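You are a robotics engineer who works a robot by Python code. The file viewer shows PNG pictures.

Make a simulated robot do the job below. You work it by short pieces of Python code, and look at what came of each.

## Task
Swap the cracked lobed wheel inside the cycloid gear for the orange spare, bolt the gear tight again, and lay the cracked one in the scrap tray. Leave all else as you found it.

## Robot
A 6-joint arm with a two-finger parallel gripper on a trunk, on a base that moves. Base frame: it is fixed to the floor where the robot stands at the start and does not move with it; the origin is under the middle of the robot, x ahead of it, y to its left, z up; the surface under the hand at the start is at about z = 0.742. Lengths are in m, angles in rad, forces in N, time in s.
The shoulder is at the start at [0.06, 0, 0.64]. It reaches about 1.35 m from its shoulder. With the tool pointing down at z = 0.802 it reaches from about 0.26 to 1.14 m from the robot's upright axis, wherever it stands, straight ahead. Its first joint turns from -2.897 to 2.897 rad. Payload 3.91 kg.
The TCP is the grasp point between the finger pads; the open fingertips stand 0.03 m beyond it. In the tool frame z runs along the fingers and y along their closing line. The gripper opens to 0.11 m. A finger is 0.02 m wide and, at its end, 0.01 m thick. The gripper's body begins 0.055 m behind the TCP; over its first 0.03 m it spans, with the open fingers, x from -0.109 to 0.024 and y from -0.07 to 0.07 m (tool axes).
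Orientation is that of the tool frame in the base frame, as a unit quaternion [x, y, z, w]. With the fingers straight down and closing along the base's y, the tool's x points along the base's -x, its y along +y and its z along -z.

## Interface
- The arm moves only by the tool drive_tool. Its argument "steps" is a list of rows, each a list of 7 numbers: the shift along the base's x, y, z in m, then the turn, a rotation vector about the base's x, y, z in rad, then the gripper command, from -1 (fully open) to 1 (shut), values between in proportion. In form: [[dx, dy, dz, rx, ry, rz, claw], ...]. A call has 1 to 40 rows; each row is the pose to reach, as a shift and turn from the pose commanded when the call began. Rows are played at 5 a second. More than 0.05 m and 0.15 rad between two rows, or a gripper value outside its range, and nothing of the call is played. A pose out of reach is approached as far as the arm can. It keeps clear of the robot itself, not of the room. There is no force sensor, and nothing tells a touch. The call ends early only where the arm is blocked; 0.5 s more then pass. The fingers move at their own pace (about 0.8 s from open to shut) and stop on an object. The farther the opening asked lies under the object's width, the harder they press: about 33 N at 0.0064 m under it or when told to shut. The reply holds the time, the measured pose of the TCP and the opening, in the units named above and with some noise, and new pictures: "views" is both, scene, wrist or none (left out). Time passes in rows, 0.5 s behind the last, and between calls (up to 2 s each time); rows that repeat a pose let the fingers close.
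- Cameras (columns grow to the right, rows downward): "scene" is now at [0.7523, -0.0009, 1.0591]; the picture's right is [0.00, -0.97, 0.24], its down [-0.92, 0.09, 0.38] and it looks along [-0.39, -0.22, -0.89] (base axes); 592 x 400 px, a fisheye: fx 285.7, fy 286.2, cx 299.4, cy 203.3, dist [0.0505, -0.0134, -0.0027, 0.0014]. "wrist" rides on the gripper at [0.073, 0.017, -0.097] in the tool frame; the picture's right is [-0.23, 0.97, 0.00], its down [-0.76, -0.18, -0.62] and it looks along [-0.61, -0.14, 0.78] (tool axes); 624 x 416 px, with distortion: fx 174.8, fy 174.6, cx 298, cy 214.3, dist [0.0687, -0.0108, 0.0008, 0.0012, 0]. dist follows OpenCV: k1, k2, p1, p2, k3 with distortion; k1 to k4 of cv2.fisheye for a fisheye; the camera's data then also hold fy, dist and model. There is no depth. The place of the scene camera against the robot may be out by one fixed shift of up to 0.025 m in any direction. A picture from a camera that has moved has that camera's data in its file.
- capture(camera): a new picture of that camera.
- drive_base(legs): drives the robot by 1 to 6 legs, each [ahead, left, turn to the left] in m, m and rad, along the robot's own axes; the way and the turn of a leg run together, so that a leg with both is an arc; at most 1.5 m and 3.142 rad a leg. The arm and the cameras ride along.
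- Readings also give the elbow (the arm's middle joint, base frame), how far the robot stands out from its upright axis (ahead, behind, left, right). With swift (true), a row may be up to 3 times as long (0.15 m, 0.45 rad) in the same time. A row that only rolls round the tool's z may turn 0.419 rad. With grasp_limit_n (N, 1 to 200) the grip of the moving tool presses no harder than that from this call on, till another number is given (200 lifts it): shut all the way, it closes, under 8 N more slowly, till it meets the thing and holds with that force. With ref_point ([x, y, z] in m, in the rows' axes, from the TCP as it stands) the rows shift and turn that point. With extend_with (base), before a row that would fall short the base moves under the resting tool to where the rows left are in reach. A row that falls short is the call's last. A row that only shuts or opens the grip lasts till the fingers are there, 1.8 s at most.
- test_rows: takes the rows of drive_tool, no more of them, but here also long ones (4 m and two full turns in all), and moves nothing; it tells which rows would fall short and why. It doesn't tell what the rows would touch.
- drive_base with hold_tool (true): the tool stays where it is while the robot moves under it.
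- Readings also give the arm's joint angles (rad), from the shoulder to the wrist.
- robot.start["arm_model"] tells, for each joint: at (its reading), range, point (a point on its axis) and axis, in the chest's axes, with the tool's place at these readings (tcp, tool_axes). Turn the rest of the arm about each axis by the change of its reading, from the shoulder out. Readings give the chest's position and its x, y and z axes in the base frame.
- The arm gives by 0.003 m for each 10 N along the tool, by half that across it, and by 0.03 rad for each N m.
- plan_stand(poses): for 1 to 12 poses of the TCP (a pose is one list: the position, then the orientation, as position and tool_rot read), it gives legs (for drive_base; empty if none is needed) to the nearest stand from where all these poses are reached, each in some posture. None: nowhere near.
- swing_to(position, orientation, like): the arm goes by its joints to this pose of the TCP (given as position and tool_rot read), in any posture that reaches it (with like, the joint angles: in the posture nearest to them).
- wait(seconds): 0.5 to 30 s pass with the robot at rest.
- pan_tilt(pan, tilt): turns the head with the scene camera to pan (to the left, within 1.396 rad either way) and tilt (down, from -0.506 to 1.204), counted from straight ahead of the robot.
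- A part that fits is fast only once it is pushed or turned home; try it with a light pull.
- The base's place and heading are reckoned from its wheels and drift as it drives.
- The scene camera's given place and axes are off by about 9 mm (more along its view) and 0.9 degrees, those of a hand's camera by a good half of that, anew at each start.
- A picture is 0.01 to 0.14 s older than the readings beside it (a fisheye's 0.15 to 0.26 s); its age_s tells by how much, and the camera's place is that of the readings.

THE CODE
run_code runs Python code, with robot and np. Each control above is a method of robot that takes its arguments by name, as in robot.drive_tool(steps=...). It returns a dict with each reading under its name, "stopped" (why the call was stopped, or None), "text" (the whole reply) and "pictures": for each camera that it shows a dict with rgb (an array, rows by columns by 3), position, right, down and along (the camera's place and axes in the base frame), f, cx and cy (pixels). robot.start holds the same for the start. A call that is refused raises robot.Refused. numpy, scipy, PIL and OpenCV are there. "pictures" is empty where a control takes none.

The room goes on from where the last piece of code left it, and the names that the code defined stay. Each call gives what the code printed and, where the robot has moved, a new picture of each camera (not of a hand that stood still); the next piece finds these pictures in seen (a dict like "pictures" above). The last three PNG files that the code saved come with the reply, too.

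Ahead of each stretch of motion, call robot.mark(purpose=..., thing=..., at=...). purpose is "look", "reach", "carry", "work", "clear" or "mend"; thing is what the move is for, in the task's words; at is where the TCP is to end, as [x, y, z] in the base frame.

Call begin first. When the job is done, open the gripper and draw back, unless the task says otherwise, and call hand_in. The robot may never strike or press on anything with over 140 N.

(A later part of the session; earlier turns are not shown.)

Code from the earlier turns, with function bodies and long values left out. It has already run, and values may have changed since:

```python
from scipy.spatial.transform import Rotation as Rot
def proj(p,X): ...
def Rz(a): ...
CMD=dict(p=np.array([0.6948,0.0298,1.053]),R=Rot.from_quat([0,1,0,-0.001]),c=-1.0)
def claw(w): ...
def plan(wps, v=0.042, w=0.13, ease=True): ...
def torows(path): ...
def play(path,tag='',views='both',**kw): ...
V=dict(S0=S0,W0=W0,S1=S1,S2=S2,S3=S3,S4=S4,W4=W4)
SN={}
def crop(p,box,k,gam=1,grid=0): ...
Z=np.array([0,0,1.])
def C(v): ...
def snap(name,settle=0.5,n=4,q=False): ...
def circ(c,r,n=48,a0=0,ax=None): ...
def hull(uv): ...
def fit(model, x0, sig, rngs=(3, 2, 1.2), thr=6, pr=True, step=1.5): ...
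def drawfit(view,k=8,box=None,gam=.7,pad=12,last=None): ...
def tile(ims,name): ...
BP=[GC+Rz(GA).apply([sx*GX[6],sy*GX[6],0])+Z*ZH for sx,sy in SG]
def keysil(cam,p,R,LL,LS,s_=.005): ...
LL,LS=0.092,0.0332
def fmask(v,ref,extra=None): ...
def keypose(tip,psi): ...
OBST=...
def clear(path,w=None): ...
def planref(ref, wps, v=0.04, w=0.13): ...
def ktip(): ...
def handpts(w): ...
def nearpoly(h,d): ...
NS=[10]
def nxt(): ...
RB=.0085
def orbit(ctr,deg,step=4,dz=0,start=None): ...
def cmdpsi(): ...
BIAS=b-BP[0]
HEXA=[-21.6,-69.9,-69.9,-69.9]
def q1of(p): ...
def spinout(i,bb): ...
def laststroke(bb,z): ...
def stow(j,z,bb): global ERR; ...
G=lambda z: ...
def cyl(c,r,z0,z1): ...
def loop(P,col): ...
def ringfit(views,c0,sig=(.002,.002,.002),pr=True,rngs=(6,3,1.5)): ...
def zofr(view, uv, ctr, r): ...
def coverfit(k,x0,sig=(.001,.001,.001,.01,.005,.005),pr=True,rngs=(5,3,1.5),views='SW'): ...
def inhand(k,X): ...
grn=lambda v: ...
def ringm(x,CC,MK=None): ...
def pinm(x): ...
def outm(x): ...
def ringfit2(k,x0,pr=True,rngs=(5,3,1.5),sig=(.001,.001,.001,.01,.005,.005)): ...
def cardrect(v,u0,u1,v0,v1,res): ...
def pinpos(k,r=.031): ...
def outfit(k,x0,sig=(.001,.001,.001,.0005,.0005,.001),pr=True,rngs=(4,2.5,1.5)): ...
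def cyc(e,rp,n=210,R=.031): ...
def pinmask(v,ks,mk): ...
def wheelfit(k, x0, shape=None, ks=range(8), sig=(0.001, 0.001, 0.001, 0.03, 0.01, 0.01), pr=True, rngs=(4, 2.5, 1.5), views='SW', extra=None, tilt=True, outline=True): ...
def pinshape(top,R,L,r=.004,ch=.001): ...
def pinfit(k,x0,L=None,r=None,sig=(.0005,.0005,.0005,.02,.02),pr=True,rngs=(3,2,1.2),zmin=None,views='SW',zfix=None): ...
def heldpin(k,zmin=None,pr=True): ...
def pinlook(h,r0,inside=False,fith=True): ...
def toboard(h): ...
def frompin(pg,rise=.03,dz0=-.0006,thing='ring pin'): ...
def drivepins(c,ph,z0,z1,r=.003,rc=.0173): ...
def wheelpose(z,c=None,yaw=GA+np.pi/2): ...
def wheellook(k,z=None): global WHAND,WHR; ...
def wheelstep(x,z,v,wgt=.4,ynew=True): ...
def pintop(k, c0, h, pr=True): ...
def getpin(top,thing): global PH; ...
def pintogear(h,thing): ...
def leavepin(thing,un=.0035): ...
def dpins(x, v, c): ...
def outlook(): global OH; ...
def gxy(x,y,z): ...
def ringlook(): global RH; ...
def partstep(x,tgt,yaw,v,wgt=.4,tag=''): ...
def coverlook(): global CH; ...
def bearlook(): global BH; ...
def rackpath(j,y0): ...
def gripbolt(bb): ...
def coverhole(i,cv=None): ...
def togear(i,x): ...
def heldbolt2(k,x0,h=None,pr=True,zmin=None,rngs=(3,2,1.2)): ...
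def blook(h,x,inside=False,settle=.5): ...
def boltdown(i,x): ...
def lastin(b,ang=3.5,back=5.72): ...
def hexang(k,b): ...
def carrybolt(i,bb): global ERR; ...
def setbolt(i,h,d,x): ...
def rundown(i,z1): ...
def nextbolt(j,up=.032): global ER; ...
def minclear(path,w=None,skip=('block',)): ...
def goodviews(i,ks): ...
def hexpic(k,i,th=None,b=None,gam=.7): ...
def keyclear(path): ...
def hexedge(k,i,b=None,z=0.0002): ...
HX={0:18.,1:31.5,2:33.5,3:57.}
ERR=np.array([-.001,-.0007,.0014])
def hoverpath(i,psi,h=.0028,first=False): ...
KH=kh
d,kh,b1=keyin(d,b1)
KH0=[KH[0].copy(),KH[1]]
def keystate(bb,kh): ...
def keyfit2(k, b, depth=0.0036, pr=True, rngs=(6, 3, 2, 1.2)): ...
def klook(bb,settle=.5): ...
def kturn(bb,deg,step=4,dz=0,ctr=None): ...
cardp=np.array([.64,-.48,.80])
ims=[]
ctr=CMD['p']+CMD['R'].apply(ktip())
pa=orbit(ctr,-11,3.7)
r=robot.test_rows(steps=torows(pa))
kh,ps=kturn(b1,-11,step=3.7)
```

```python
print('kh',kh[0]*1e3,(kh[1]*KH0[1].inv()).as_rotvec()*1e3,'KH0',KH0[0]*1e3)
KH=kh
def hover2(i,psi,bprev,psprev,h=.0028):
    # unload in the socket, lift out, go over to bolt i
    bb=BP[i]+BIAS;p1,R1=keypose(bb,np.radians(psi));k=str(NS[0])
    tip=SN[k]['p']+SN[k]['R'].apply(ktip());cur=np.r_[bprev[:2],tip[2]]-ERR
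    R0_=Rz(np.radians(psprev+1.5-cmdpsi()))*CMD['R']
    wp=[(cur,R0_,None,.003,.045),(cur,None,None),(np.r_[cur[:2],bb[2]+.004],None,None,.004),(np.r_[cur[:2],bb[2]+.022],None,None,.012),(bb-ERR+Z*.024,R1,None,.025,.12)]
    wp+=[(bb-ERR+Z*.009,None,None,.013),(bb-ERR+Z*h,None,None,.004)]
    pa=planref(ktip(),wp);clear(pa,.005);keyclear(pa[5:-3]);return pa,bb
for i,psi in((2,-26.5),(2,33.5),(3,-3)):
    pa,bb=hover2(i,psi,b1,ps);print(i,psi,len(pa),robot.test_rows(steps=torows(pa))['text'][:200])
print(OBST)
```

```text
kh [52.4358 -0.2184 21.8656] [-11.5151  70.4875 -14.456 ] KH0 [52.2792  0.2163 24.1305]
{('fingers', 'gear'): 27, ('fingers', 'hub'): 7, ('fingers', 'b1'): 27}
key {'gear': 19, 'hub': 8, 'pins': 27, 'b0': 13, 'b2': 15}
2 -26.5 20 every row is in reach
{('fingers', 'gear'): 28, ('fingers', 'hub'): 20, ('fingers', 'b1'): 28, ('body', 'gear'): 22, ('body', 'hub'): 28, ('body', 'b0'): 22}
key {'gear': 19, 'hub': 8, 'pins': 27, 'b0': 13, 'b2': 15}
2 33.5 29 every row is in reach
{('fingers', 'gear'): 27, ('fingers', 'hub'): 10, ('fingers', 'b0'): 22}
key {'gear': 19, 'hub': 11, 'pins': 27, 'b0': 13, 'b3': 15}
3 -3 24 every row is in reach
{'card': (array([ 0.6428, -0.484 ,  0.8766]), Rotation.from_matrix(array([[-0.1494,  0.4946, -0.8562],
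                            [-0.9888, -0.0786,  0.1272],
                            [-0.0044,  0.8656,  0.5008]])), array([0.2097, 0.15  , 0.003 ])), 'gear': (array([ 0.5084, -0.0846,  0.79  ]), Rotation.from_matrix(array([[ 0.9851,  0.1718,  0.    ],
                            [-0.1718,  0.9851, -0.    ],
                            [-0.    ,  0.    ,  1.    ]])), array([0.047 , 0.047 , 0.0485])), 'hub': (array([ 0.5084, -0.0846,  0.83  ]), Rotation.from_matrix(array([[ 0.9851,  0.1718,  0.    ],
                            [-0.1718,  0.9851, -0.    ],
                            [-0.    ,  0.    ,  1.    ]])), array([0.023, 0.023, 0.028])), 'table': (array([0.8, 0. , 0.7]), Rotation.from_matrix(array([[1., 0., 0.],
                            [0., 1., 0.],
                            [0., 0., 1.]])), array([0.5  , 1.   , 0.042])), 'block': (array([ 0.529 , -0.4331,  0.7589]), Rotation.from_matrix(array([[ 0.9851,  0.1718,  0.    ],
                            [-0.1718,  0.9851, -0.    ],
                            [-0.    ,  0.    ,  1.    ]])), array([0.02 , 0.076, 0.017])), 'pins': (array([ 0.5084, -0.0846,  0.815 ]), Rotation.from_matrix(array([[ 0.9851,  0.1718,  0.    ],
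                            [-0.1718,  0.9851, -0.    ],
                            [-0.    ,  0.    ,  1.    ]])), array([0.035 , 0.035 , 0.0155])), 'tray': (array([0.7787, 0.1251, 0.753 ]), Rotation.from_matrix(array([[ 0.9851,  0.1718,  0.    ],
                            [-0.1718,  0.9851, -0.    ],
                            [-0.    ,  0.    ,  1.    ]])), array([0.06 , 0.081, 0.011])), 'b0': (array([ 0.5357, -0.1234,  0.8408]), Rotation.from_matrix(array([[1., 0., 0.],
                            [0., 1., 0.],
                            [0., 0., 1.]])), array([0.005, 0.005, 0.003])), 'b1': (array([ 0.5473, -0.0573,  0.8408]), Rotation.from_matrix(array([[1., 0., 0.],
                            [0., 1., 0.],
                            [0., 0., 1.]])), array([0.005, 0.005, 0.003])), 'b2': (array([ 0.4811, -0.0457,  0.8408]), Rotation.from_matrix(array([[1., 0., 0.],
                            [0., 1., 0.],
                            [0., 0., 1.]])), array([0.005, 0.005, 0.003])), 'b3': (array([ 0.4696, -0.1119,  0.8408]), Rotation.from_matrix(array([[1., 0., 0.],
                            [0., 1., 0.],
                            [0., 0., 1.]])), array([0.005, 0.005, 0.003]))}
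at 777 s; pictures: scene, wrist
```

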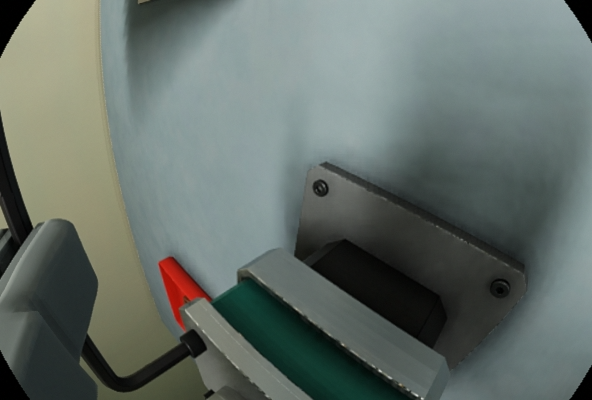

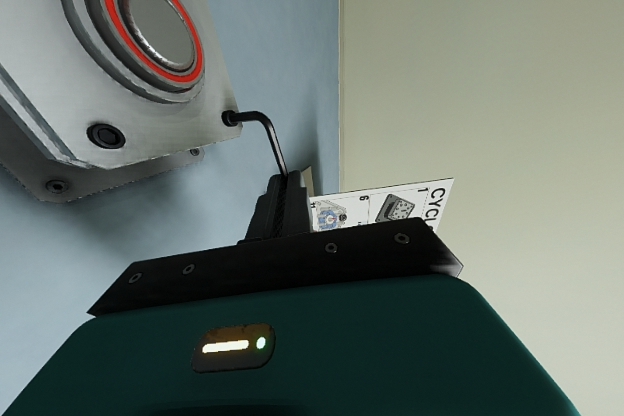

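```python
k=str(NS[0]);tip=SN[k]['p']+SN[k]['R'].apply(ktip());tipc=np.r_[b1[:2],tip[2]]
Ru=Rz(np.radians(ps+.5-cmdpsi()))*CMD['R'];pu=tipc-ERR-Ru.apply(ktip())
KHs=KH;KH=[KH0[0]-[0,0,.0032],KH0[1]];pg,Rg=keypose(tipc-ERR,np.radians(ps+.5));KHn=KH;KH=KHs
print('unload',(pu-CMD['p'])*1e3,'slide (tool)',Ru.inv().apply(pg-pu)*1e3,(Ru.inv()*Rg).as_rotvec()*1e3)
pa=plan([(pu,Ru,None,.002,.045)]);pa+=[(pu,Ru,CMD['c']),(pu,Ru,claw(.008))]
pa+=[(pu+(pg-pu)*t,Rot.from_rotvec((Rg*Ru.inv()).as_rotvec()*t)*Ru,claw(.008)) for t in(.5,1)]
clear(pa,.008);print(len(pa))
robot.mark(purpose='reach',thing='deeper grip on the hex key while it stands in the bolt',at=list(pg))
play(pa,'regrip',views=None);KH=KHn;kh,ps=klook(b1)
print('kh',kh[0]*1e3,(kh[1]*KH0[1].inv()).as_rotvec()*1e3)
k=str(NS[0]);tile([drawfit('S'+k,3,box=(0,140,260,400),last=klook.kf),drawfit('W'+k,5,last=klook.kf)],'chk.png')
```

```text
unload [ 2.7965 -0.811   0.267 ] slide (tool) [0.047  1.8355 4.2245] [  0.1198  56.5978 -39.3399]
{}
6
220 regrip t 778.4 pos [0.5197, -0.1752, 0.8844] rot [0.594, 0.63, 0.361, 0.347] w 0.0082 stopped None
   err [-0.0016  0.0009  0.0014] [-0.0013  0.0046 -0.0016] q [0.579, -0.36, 0.0, 2.435, 1.384, 0.545, -0.138]
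181 t 778.9 true [ 0.5204 -0.1763  0.8841] err mm [-0.91 -0.21  1.09] mrad [ 1.1  2.5 -3.7] w 0.0082 [0.579, -0.36, 0.0, 2.435, 1.388, 0.545, -0.14]
  key2 [ -1.56   0.33  -0.03 135.23 176.23 130.2 ] [102, 57, 0, 0, 57, 28, 10, 18] tip-bolt [-1.56  0.33 -3.89]
  >> cmd psi -86.7 key psi -79.8 lag 6.9 | tcp lag tang 0.17 rad -0.41 z -0.31 mm | yaw lag -3.7 mrad | grip pt [-3.02 -2.58 34.62] tilt tang -157 rad 0 mrad
kh [47.8967  1.4628 24.8653] [165.2201 189.9199  56.716 ]
at 779 s; pictures: scene, wrist, k181.png, chk.png
```

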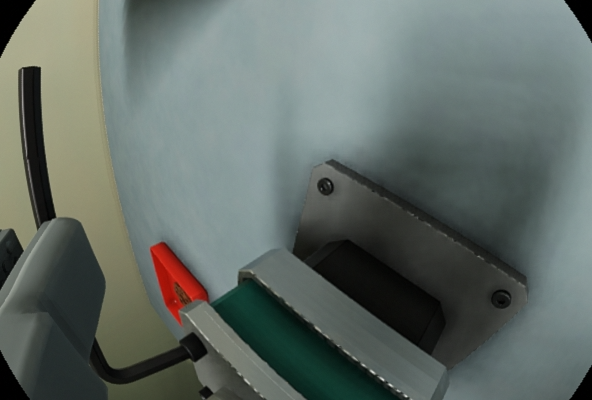

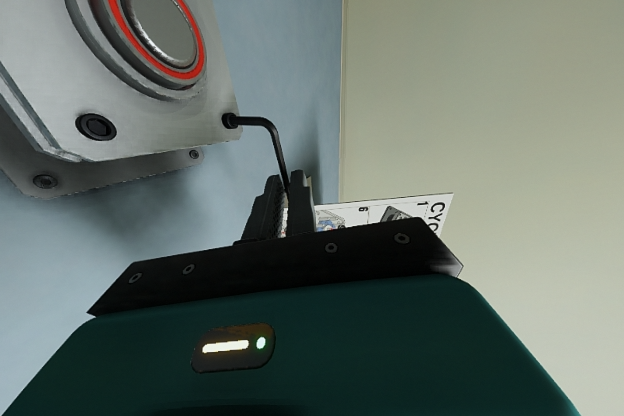

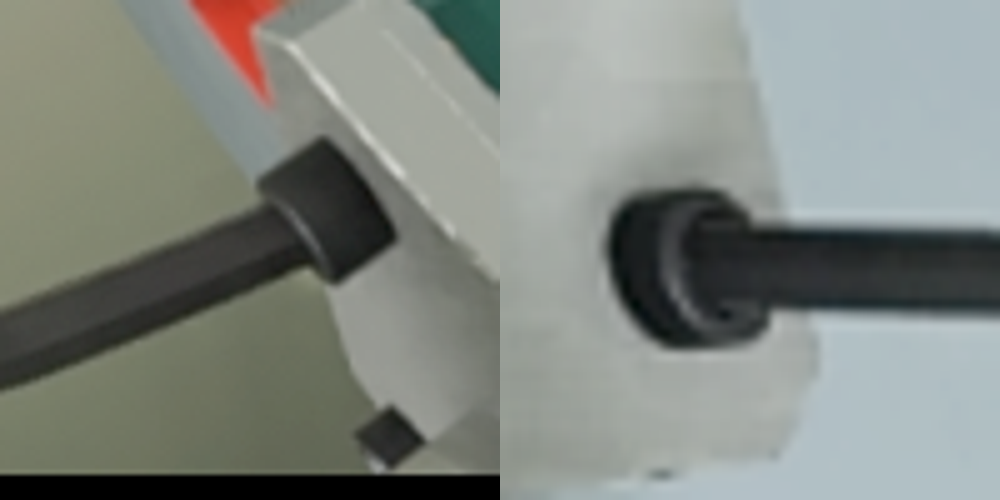

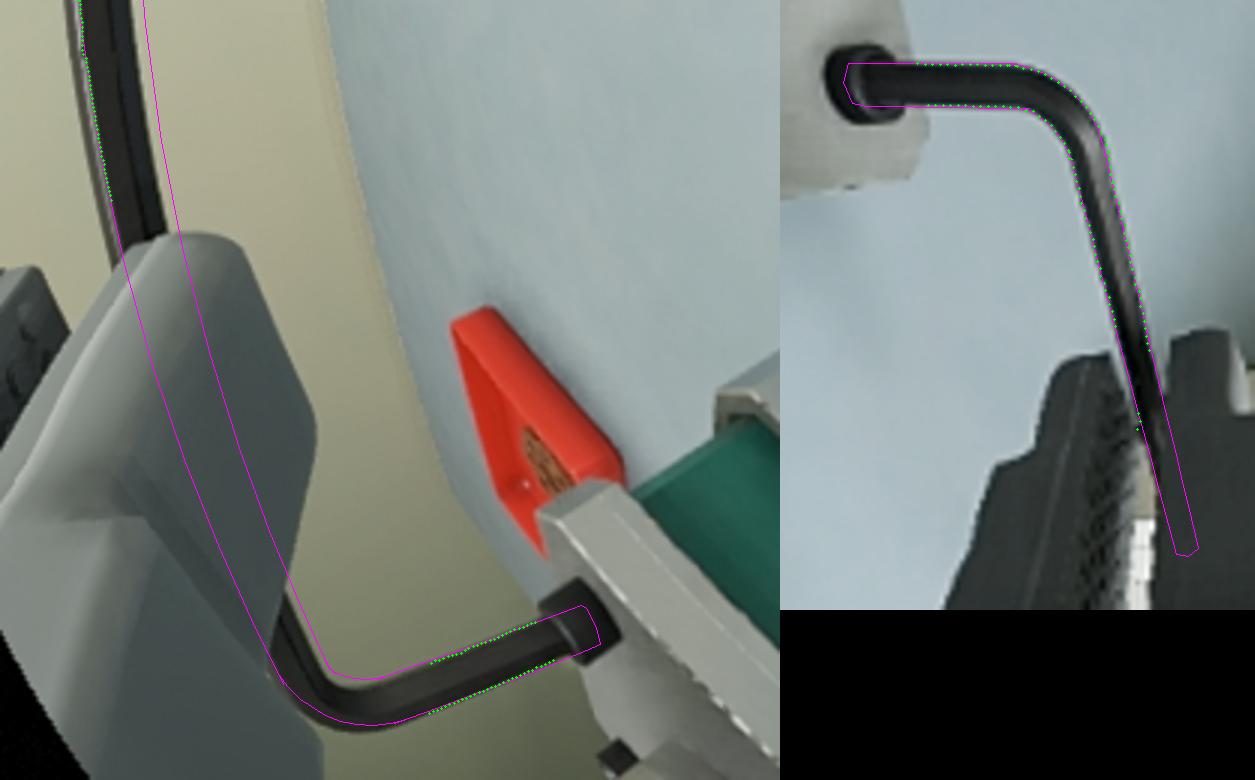

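```python
def keyfit3(k,a0,B0,b=None,sig=(.001,.001,.001,.05,.05,.05),rngs=(10,6,3,2,1.2),pr=True):
    p,R=SN[k]['p'],SN[k]['R'];CC={v+k:C(v+k) for v in 'SW'};tip0=a0+B0.apply([0,0,LS]);ref=a0+B0.apply([.05,0,0])
    MK={v:fmask(v,tip0,None if b is None else nearpoly(hull(proj(c,np.r_[circ(b,.005),circ(b-Z*.006,.005)])),2)) for v,c in CC.items()}
    IM={v:60*np.log(V[v]['rgb'].astype(float)+12) for v in CC}
    def pose(x):
        B=Rot.from_rotvec(x[3:])*B0;return tip0+x[:3]-B.apply([0,0,LS]),B
    def bend(c,a,B):
        t=np.linspace(0,np.pi/2,9);rb=RB;cen=np.c_[rb-rb*np.sin(t),0*t,rb-rb*np.cos(t)];nr=np.c_[-np.sin(t),0*t,-np.cos(t)];h=np.arange(6)*np.pi/3;r=.00475/np.sqrt(3)
        P=cen[:,None]+nr[:,None]*(r*np.cos(h))[None,:,None]+np.array([0,1,0])*(r*np.sin(h))[None,:,None]
        uv=proj(c,a+B.apply(P.reshape(-1,3))).reshape(-1,6,2);ax=uv.mean(1);d=np.gradient(ax,axis=0);n=np.c_[d[:,1],-d[:,0]];o=((uv-ax[:,None])*n[:,None]).sum(2);j=np.arange(9)
        return [uv[j,o.argmax(1)],uv[j,o.argmin(1)][::-1]]
    def m(x):
        a,B=pose(x)
        return [dict(view=v,uv=u,pol=1,closed=False,mask=MK[v],thr=4,img=IM[v]) for v,c in CC.items() for u in keysil(c,a,B,LL,LS,.00475)+bend(c,a,B)]
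    x=fit(m,np.zeros(6),sig,rngs=rngs,pr=False);a,B=pose(x)
    if pr: print('  key3',(x*1e3).round(2),[len(q) for q in fit.last[1]],'tip',tip0+x[:3],'sd',(fit.sd*1e3).round(2))
    return a,B
k='181';p,R=SN[k]['p'],SN[k]['R'];a,B=p+R.apply(kh[0]),R*kh[1]
tip=a+B.apply([0,0,LS]);B=Rz(-.02)*B;a=np.r_[b1[:2]+[-.0008,0],tip[2]]-B.apply([0,0,LS])
a,B=keyfit3(k,a,B,b1);f1=fit.last
def kinfo(a,B,k):
    p,R=SN[k]['p'],SN[k]['R'];ex=B.apply([1,0,0]);print('psi %.1f'%np.degrees(np.arctan2(ex[1],ex[0])),'ex',ex,'axis',B.apply(Z),'tip-bolt',(a+B.apply([0,0,LS])-b1)*1e3)
    for s in(.04,.052,.062): print(s,R.inv().apply(a+B.apply([s,0,0])-p)*1e3)
kinfo(a,B,k)
tile([drawfit('S'+k,3,box=(0,50,260,400),last=f1),drawfit('W'+k,8,last=f1)],'chk.png')
tile([crop(V['S'+k],(0,50,260,400),3,.6),crop(V['W'+k],(215,100,335,250),7,.6)],'chk2.png')
```

```text
key3 [-0.77  0.32  0.01  0.02  0.27 20.21] [99, 57, 0, 0, 54, 28, 10, 18] tip [ 0.5342 -0.1234  0.8404] sd [0.1  0.05 0.06 1.9  5.65 2.35]
psi -79.8 ex [ 0.175  -0.9723 -0.1548] axis [-0.1833  0.1223 -0.9754] tip-bolt [-1.5655  0.3171 -3.8842]
0.04 [ 8.7198 -1.6424 32.377 ]
0.052 [-3.0297 -2.5753 34.6304]
0.062 [-12.821   -3.3528  36.5083]
at 779 s; pictures: chk.png, chk2.png
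```

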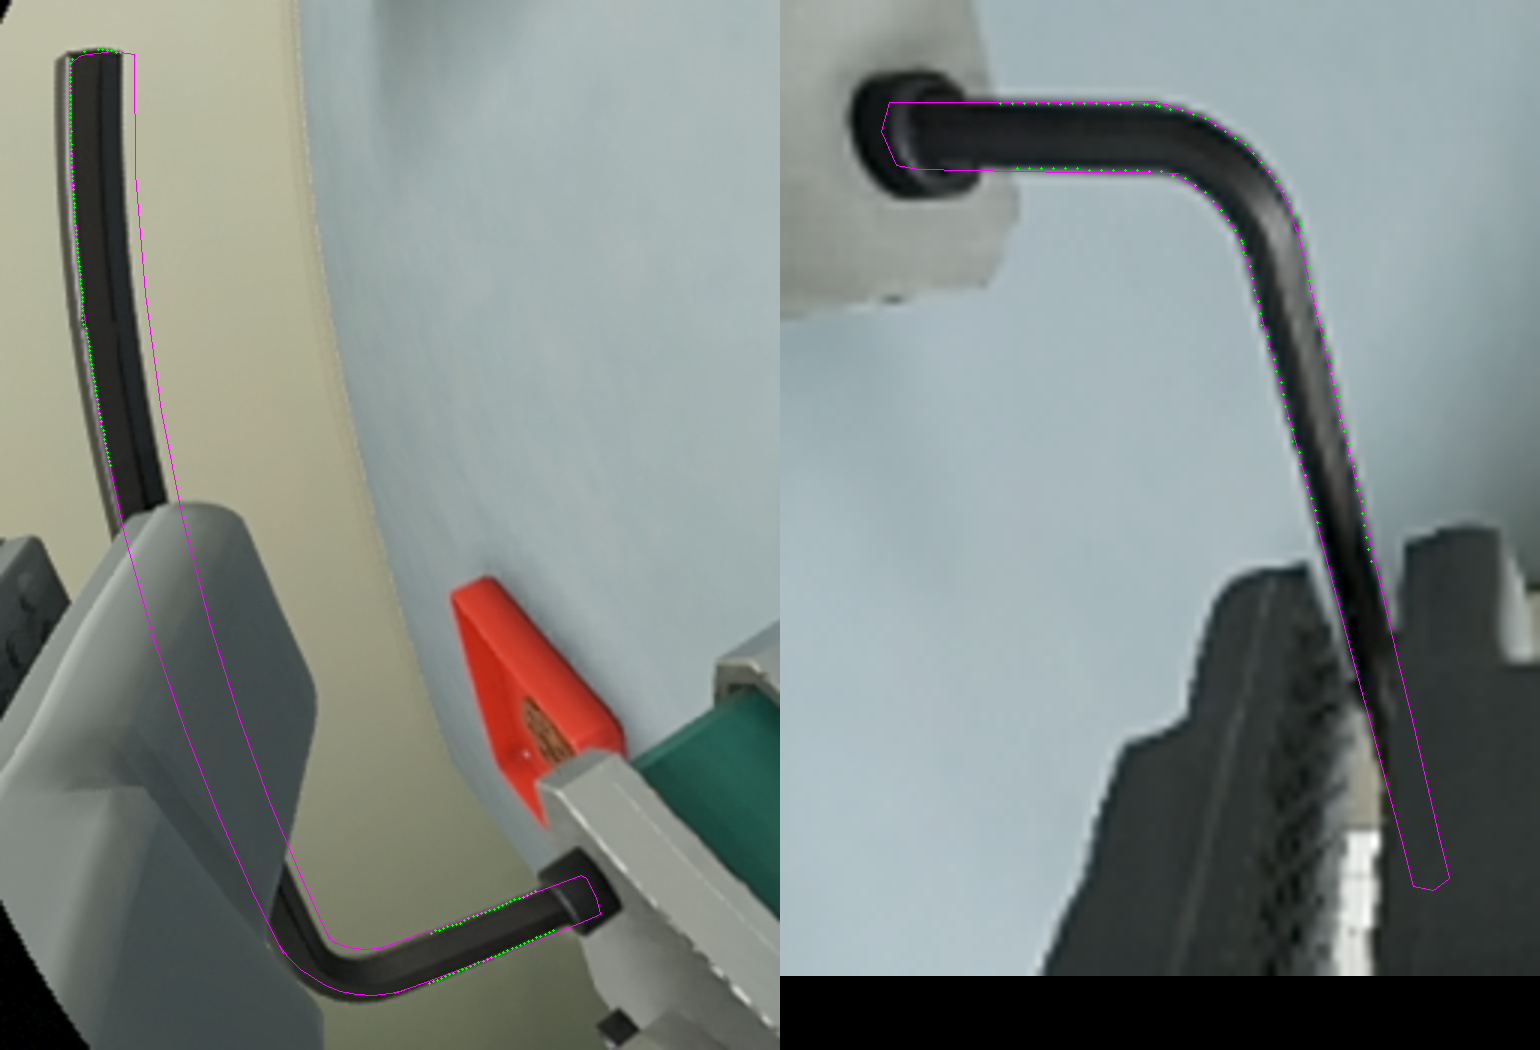

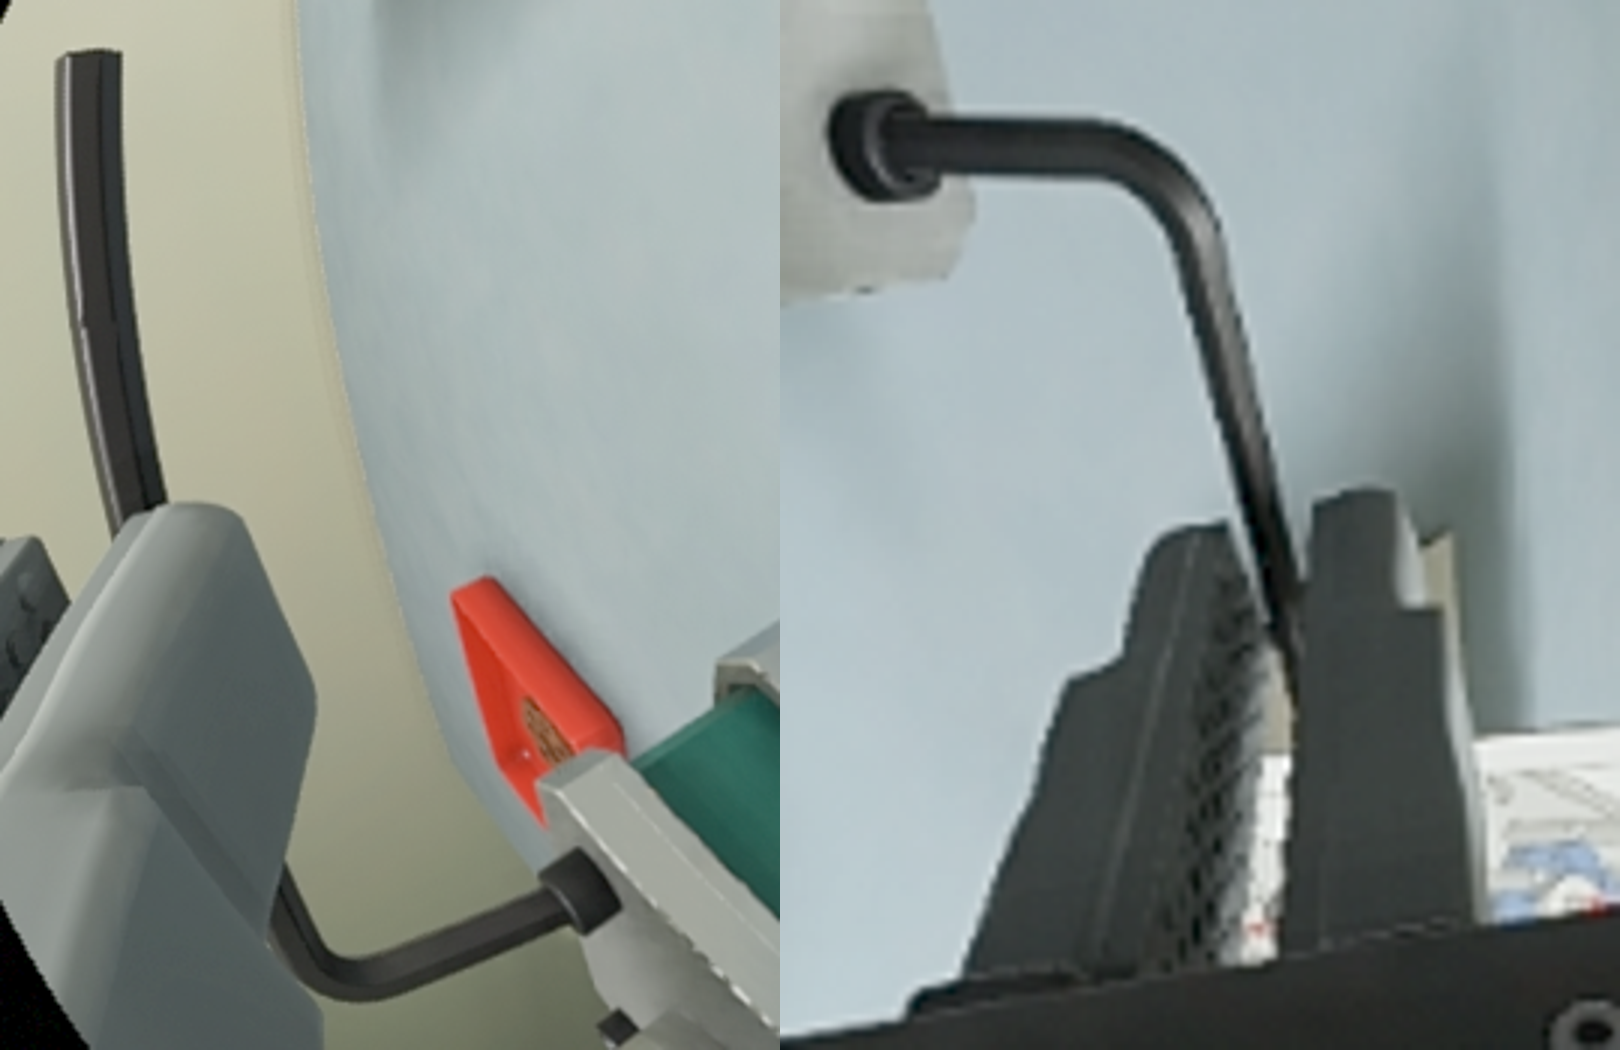

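```python
tip=a+B.apply([0,0,LS]);B2=Rot.from_rotvec([-.012,0,-.012])*B;a2=tip+[.0005,0,0]-B2.apply([0,0,LS])
a2,B2=keyfit3(k,a2,B2,b1,rngs=(3,2,1.5,1.2));f1=fit.last;kinfo(a2,B2,k)
tile([drawfit('S'+k,3,box=(0,50,260,400),last=f1),drawfit('W'+k,8,last=f1)],'chk.png')
```

```text
key3 [  0.35   0.13   0.7   16.84 -46.46  -9.33] [202, 57, 0, 0, 54, 28, 11, 18] tip [ 0.535  -0.1232  0.8411] sd [0.07 0.04 0.04 1.07 3.56 1.64]
psi -80.6 ex [ 0.161  -0.9752 -0.152 ] axis [-0.1353  0.1308 -0.9821] tip-bolt [-0.7203  0.4461 -3.1858]
0.04 [ 8.5161 -1.4025 30.7185]
0.052 [-3.2591 -2.3904 32.8088]
0.062 [-13.0717  -3.2137  34.5507]
at 779 s; pictures: chk.png
```

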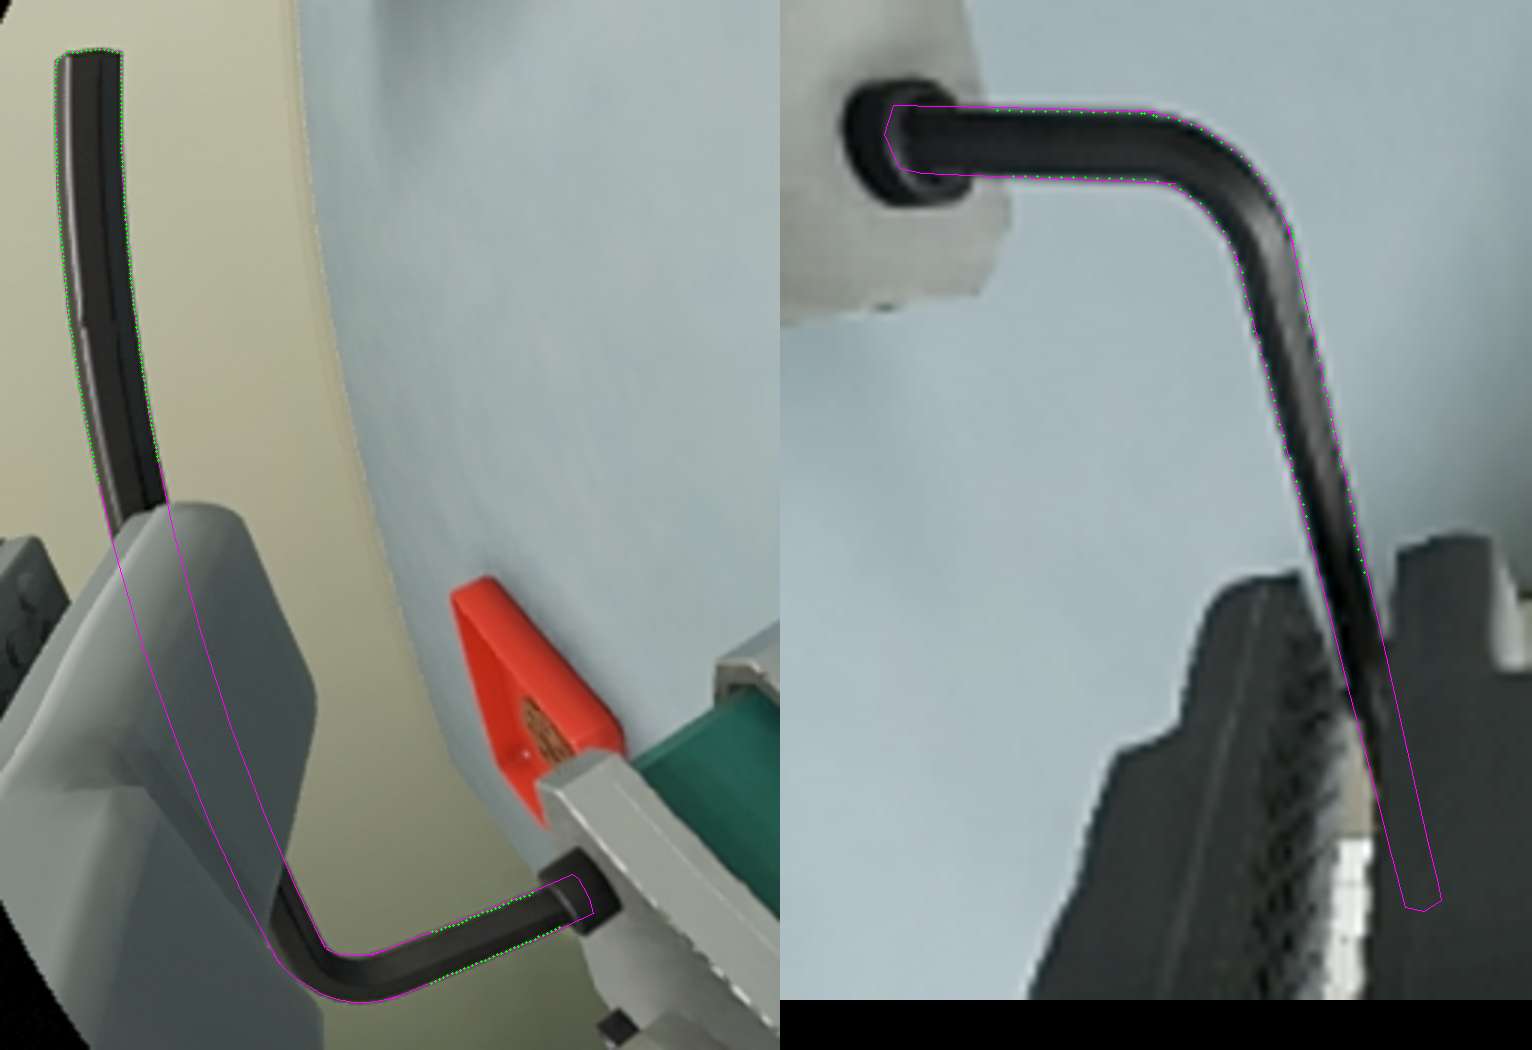

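```python
p,R=SN[k]['p'],SN[k]['R'];e_now=p-CMD['p'];eR=R*CMD['R'].inv()
s_=np.linspace(.01,.092,165);h=np.linspace(0,2*np.pi,37)[:-1];rr=.0024/np.cos((h%(np.pi/3))-np.pi/6)
KP=(np.c_[s_,0*s_,0*s_][:,None]+np.c_[0*h,rr*np.sin(h),rr*np.cos(h)][None]).reshape(-1,3);KW=a2+B2.apply(KP)
def gaps(p,R,w=.0082,KW=KW):
    X=R.inv().apply(KW-p);o=[]
    for s in(-1,1):
        q=np.abs(X-[0,s*(w/2+.005),0])-[.01,.005,.0297];o.append((np.linalg.norm(np.maximum(q,0),axis=1)+np.minimum(q.max(1),0)).min()*1e3)
    return np.round(o,2)
print('now',gaps(p,R))
KHn=[np.array([.0522,0,.0208]),KH0[1]];Rf=B2*KHn[1].inv();pf=a2-Rf.apply(KHn[0]);print('final',gaps(pf,Rf))
cn=np.array([.01,-.0041,.0297]);c0=Rf.inv().apply(p+R.apply(cn)-pf);print('corner in final frame',c0*1e3,'rot',(R.inv()*Rf).as_rotvec())
rv=(R.inv()*Rf).as_rotvec();rows=[]
for fx,fy,fz,ty,tz_ in((.2,0,.7,.4,.10),(.4,.15,1,.85,.28),(.6,.45,1,1,.5),(.8,.75,1,1,.75),(1,1,1,1,1)):
    Ri=R*Rot.from_rotvec(rv*[fx,fy,fz]);ci=c0+(cn-c0)*[tz_,ty,tz_];pi=pf+Rf.apply(ci)-Ri.apply(cn);rows.append((pi,Ri));print(gaps(pi,Ri),(R.inv().apply(pi+Ri.apply(cn)-p)-cn)*1e3)
pa=[(pi-.5*(e_now+ERR),eR.inv()*Ri,CMD['c']) for pi,Ri in rows];clear(pa,.0082);print(e_now,ERR,robot.test_rows(steps=torows(pa))['text'][:100]);print(np.round(torows(pa),4))
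for n,P in handpts(.008).items(): print(n,(pf+Rf.apply(P))[:,2].min())
```

```text
now [0.16 2.8 ]
final [1.36 1.92]
corner in final frame [13.6255 -3.0923 20.5867] rot [0.1175 0.1748 0.0668]
[0.74 2.34] [-0.1721 -0.5281  0.9033]
[1.34 1.8 ] [-0.4971 -1.2089  2.5626]
[1.49 1.64] [-0.917  -1.6417  4.6399]
[1.49 1.72] [-1.4037 -1.9633  7.0215]
[1.36 1.92] [-1.8905 -2.2849  9.403 ]
{('fingers', 'gear'): 29}
[-0.0009 -0.0002  0.0011] [-0.001  -0.0007  0.0014] every row is in reach
[[ 0.0008 -0.0001 -0.0009  0.0393  0.0255 -0.0233  0.8545]
 [ 0.0025 -0.0012 -0.0021  0.0683  0.0508 -0.0106  0.8545]
 [ 0.0051 -0.003  -0.0033  0.0929  0.076   0.0348  0.8545]
 [ 0.0082 -0.0049 -0.0047  0.1175  0.1013  0.0802  0.8545]
 [ 0.0111 -0.0064 -0.006   0.1377  0.1262  0.118   0.8545]]
fingers 0.8481420020605797
body 0.8523597026758905
head 0.833479476869251
at 779 s; pictures: scene, wrist
```

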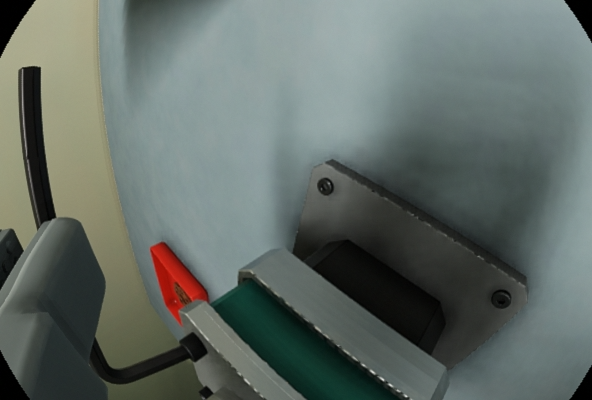

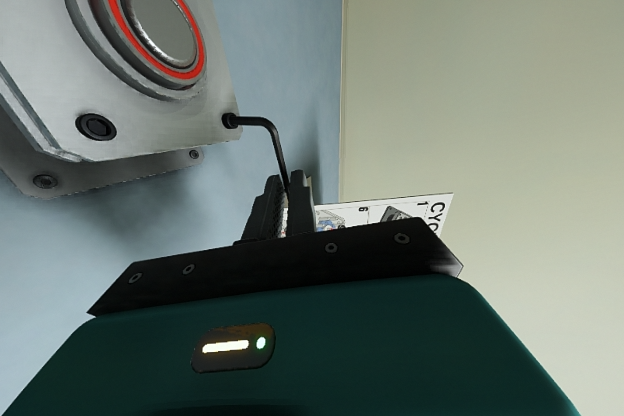

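```python
robot.mark(purpose='mend',thing='hex key that leaned over in the bolt',at=list(pa[-1][0]))
play(pa,'regrip2',views=None);k=nxt();snap(k,.5)
a3,B3=keyfit3(k,a2,B2,b1,rngs=(6,3,2,1.2),sig=(.0005,.0005,.0005,.04,.04,.04));f1=fit.last;kinfo(a3,B3,k)
print(gaps(SN[k]['p'],SN[k]['R'],KW=a3+B3.apply(KP)))
tile([drawfit('S'+k,3,box=(0,50,260,400),last=f1),drawfit('W'+k,8,last=f1)],'chk.png')
```

```text
221 regrip2 t 780.4 pos [0.5296, -0.1833, 0.8785] rot [0.6, 0.657, 0.385, 0.246] w 0.0082 stopped None
   err [-0.0029 -0.0007  0.0015] [-0.0046  0.0005 -0.0046] q [0.634, -0.281, 0.0, 2.356, 1.176, 0.757, 0.065]
182 t 780.9 true [ 0.5302 -0.1837  0.8783] err mm [-2.27 -1.15  1.24] mrad [-3.7  0.3 -5.6] w 0.0082 [0.634, -0.281, 0.0, 2.354, 1.176, 0.757, 0.065]
  key3 [   0.73    0.57    0.04   49.11 -110.54    5.15] [0, 69, 0, 0, 64, 19, 10, 19] tip [ 0.5357 -0.1227  0.8411] sd [ 0.13  0.21  0.17 10.38  7.01  6.61]
psi -79.2 ex [ 0.1844 -0.9661 -0.1806] axis [-0.0273  0.1787 -0.9835] tip-bolt [ 0.0076  1.0141 -3.1412]
0.04 [12.28   -1.4056 21.1121]
0.052 [ 0.295  -1.6158 21.674 ]
0.062 [-9.6925 -1.7909 22.1423]
[-0.23  3.01]
at 781 s; pictures: scene, wrist, chk.png
```

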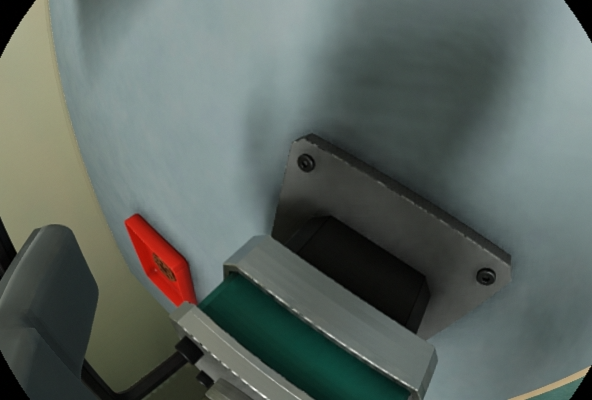

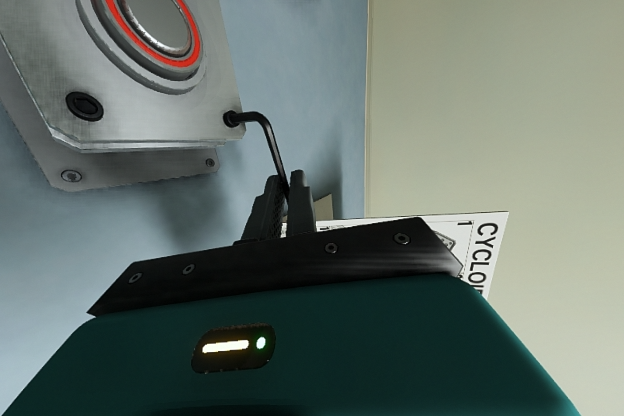

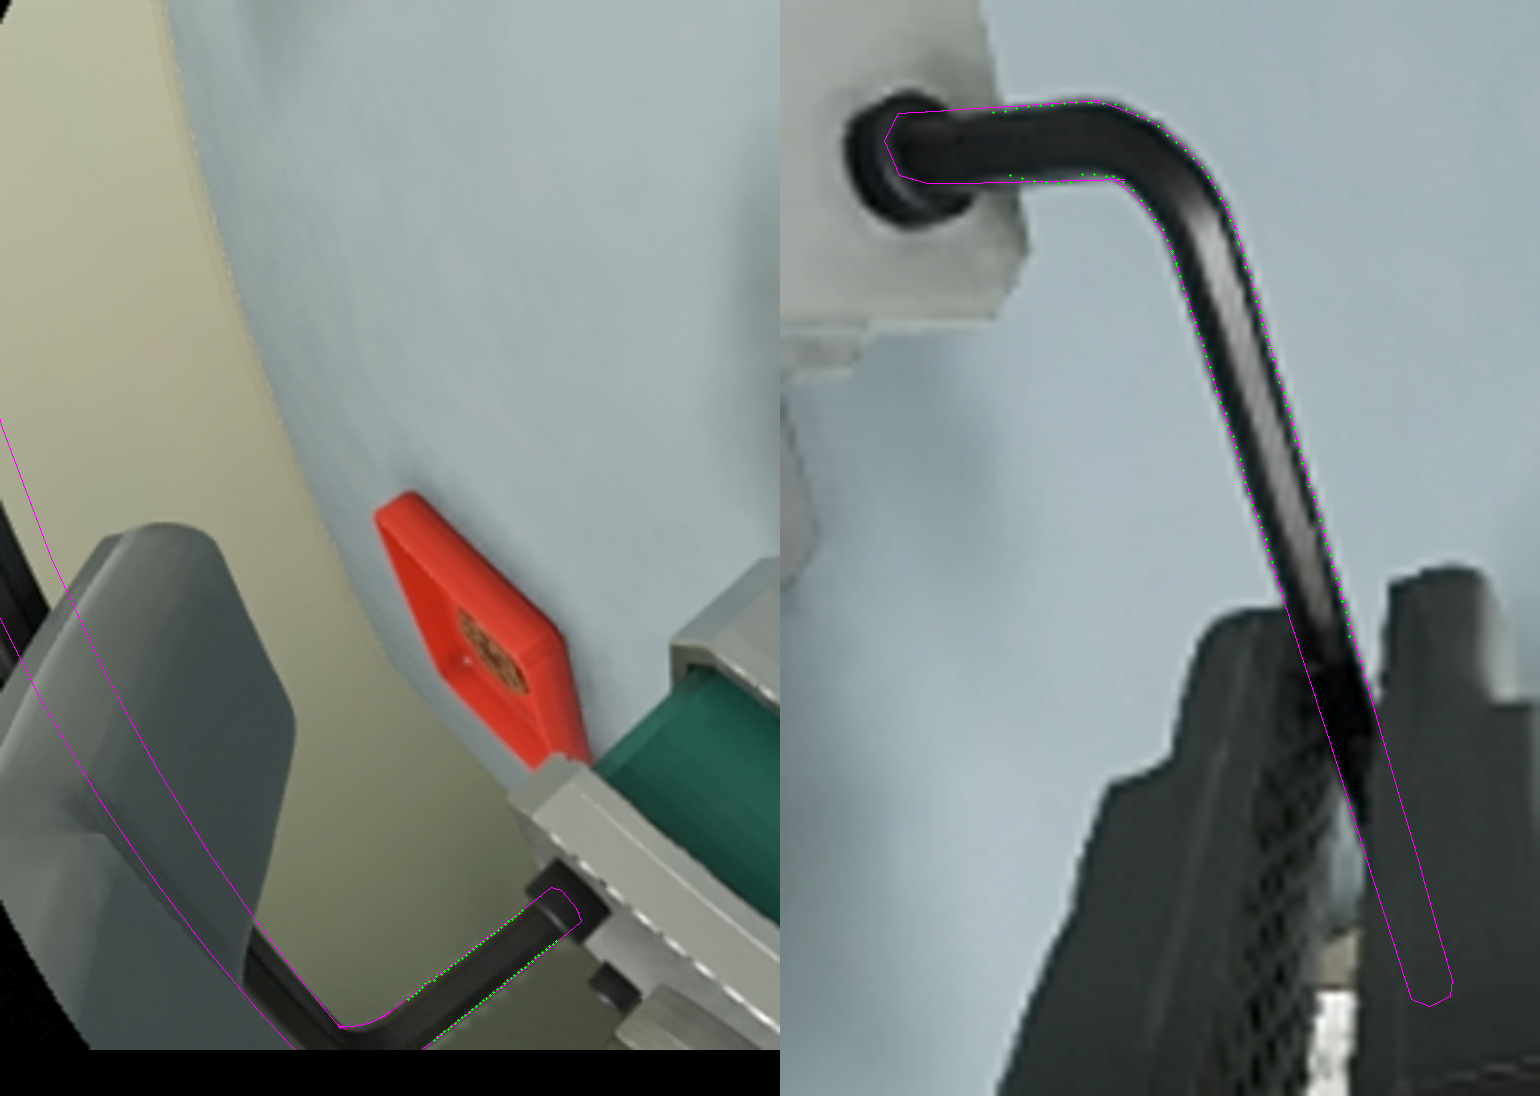

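```python
tip=a3+B3.apply([0,0,LS]);B4=Rz(-.035)*B3;a4=tip-B4.apply([0,0,LS])
a4,B4=keyfit3(k,a4,B4,b1,rngs=(5,3,2,1.2),sig=(.0005,.0005,.0005,.04,.04,.04));f1=fit.last;kinfo(a4,B4,k)
p,R=SN[k]['p'],SN[k]['R'];print(gaps(p,R,KW=a4+B4.apply(KP)),'rot in hand',((R.inv()*B4)*KH0[1].inv()).as_rotvec())
tile([drawfit('S'+k,3,box=(0,150,260,400),last=f1),drawfit('W'+k,6,last=f1)],'chk.png')
```

```text
key3 [ 0.01  0.01  0.03  1.24 -0.65 34.75] [0, 68, 0, 0, 64, 20, 10, 19] tip [ 0.5357 -0.1227  0.8412] sd [0.12 0.19 0.16 9.01 6.54 6.45]
psi -79.2 ex [ 0.1843 -0.9659 -0.1817] axis [-0.0266  0.1799 -0.9833] tip-bolt [ 0.0207  1.0224 -3.1071]
0.04 [12.2549 -1.4267 21.1056]
0.052 [ 0.2704 -1.6483 21.6744]
0.062 [-9.7166 -1.833  22.1485]
[-0.27  3.04] rot in hand [-0.1142  0.0405  0.0162]
at 781 s; pictures: chk.png
```

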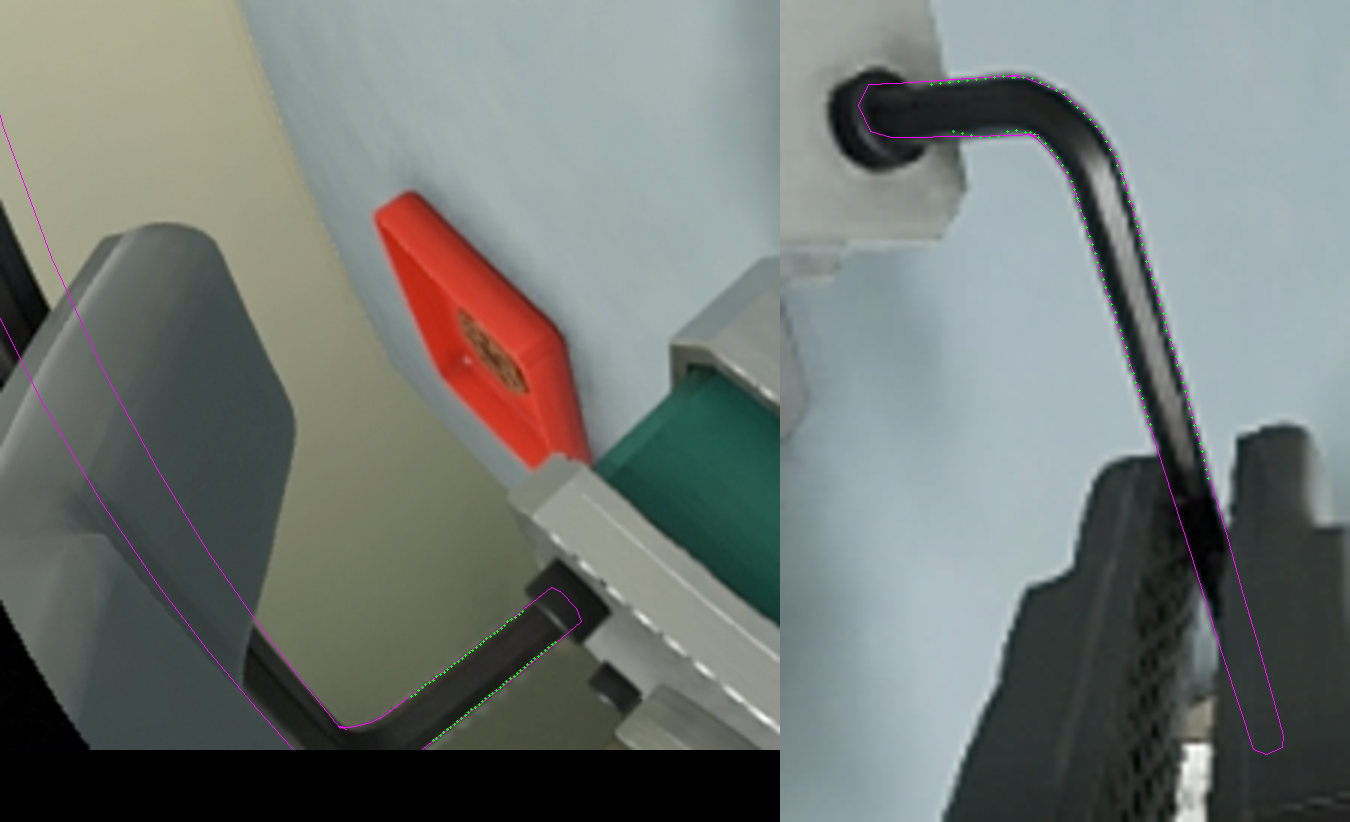

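```python
ims=[]
for d in(-.03,-.045,-.06):
    tip=a3+B3.apply([0,0,LS]);B5=Rz(d)*B3;a5=tip-B5.apply([0,0,LS])
    a5,B5=keyfit3(k,a5,B5,b1,rngs=(8,5,3,2,1.2),sig=(.0005,.0005,.0005,.02,.02,.004));f1=fit.last;kinfo(a5,B5,k)
    print(gaps(p,R,KW=a5+B5.apply(KP)),'rot in hand',((R.inv()*B5)*KH0[1].inv()).as_rotvec())
    ims.append(drawfit('S'+k,2,box=(0,150,260,400),last=f1))
tile(ims,'chk.png');tile([drawfit('W'+k,8,last=f1)],'chk2.png')
```

```text
key3 [ 0.05  0.05  0.04  2.33 -1.95 30.76] [0, 68, 0, 0, 64, 19, 10, 19] tip [ 0.5358 -0.1226  0.8412] sd [0.11 0.18 0.15 8.32 6.04 6.18]
psi -79.1 ex [ 0.1855 -0.9655 -0.1826] axis [-0.0255  0.181  -0.9832] tip-bolt [ 0.0526  1.0691 -3.1054]
0.04 [12.2692 -1.4303 21.1674]
0.052 [ 0.2856 -1.6512 21.7544]
0.062 [-9.7008 -1.8354 22.2436]
[-0.27  3.04] rot in hand [-0.1155  0.042   0.0163]
  key3 [ 0.04  0.04  0.04  2.41 -1.76 45.5 ] [0, 68, 0, 0, 64, 19, 10, 19] tip [ 0.5358 -0.1226  0.8412] sd [0.11 0.18 0.15 8.12 6.02 6.07]
psi -79.1 ex [ 0.1852 -0.9656 -0.1827] axis [-0.0257  0.1811 -0.9831] tip-bolt [ 0.0444  1.0563 -3.0965]
0.04 [12.2551 -1.4362 21.1505]
0.052 [ 0.2715 -1.6604 21.7355]
0.062 [-9.7149 -1.8473 22.2231]
[-0.28  3.05] rot in hand [-0.1154  0.0418  0.0165]
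  key3 [ 0.04  0.07  0.04  3.52 -2.14 61.85] [0, 68, 0, 0, 64, 19, 10, 19] tip [ 0.5358 -0.1226  0.8412] sd [0.11 0.18 0.15 8.18 6.17 6.13]
psi -79.1 ex [ 0.1866 -0.9651 -0.1837] axis [-0.0256  0.1822 -0.9829] tip-bolt [ 0.0513  1.0888 -3.0993]
0.04 [12.2532 -1.4419 21.2295]
0.052 [ 0.2707 -1.6664 21.8358]
0.062 [-9.7148 -1.8535 22.341 ]
[-0.28  3.05] rot in hand [-0.1157  0.0436  0.0167]
at 781 s; pictures: chk.png, chk2.png
```

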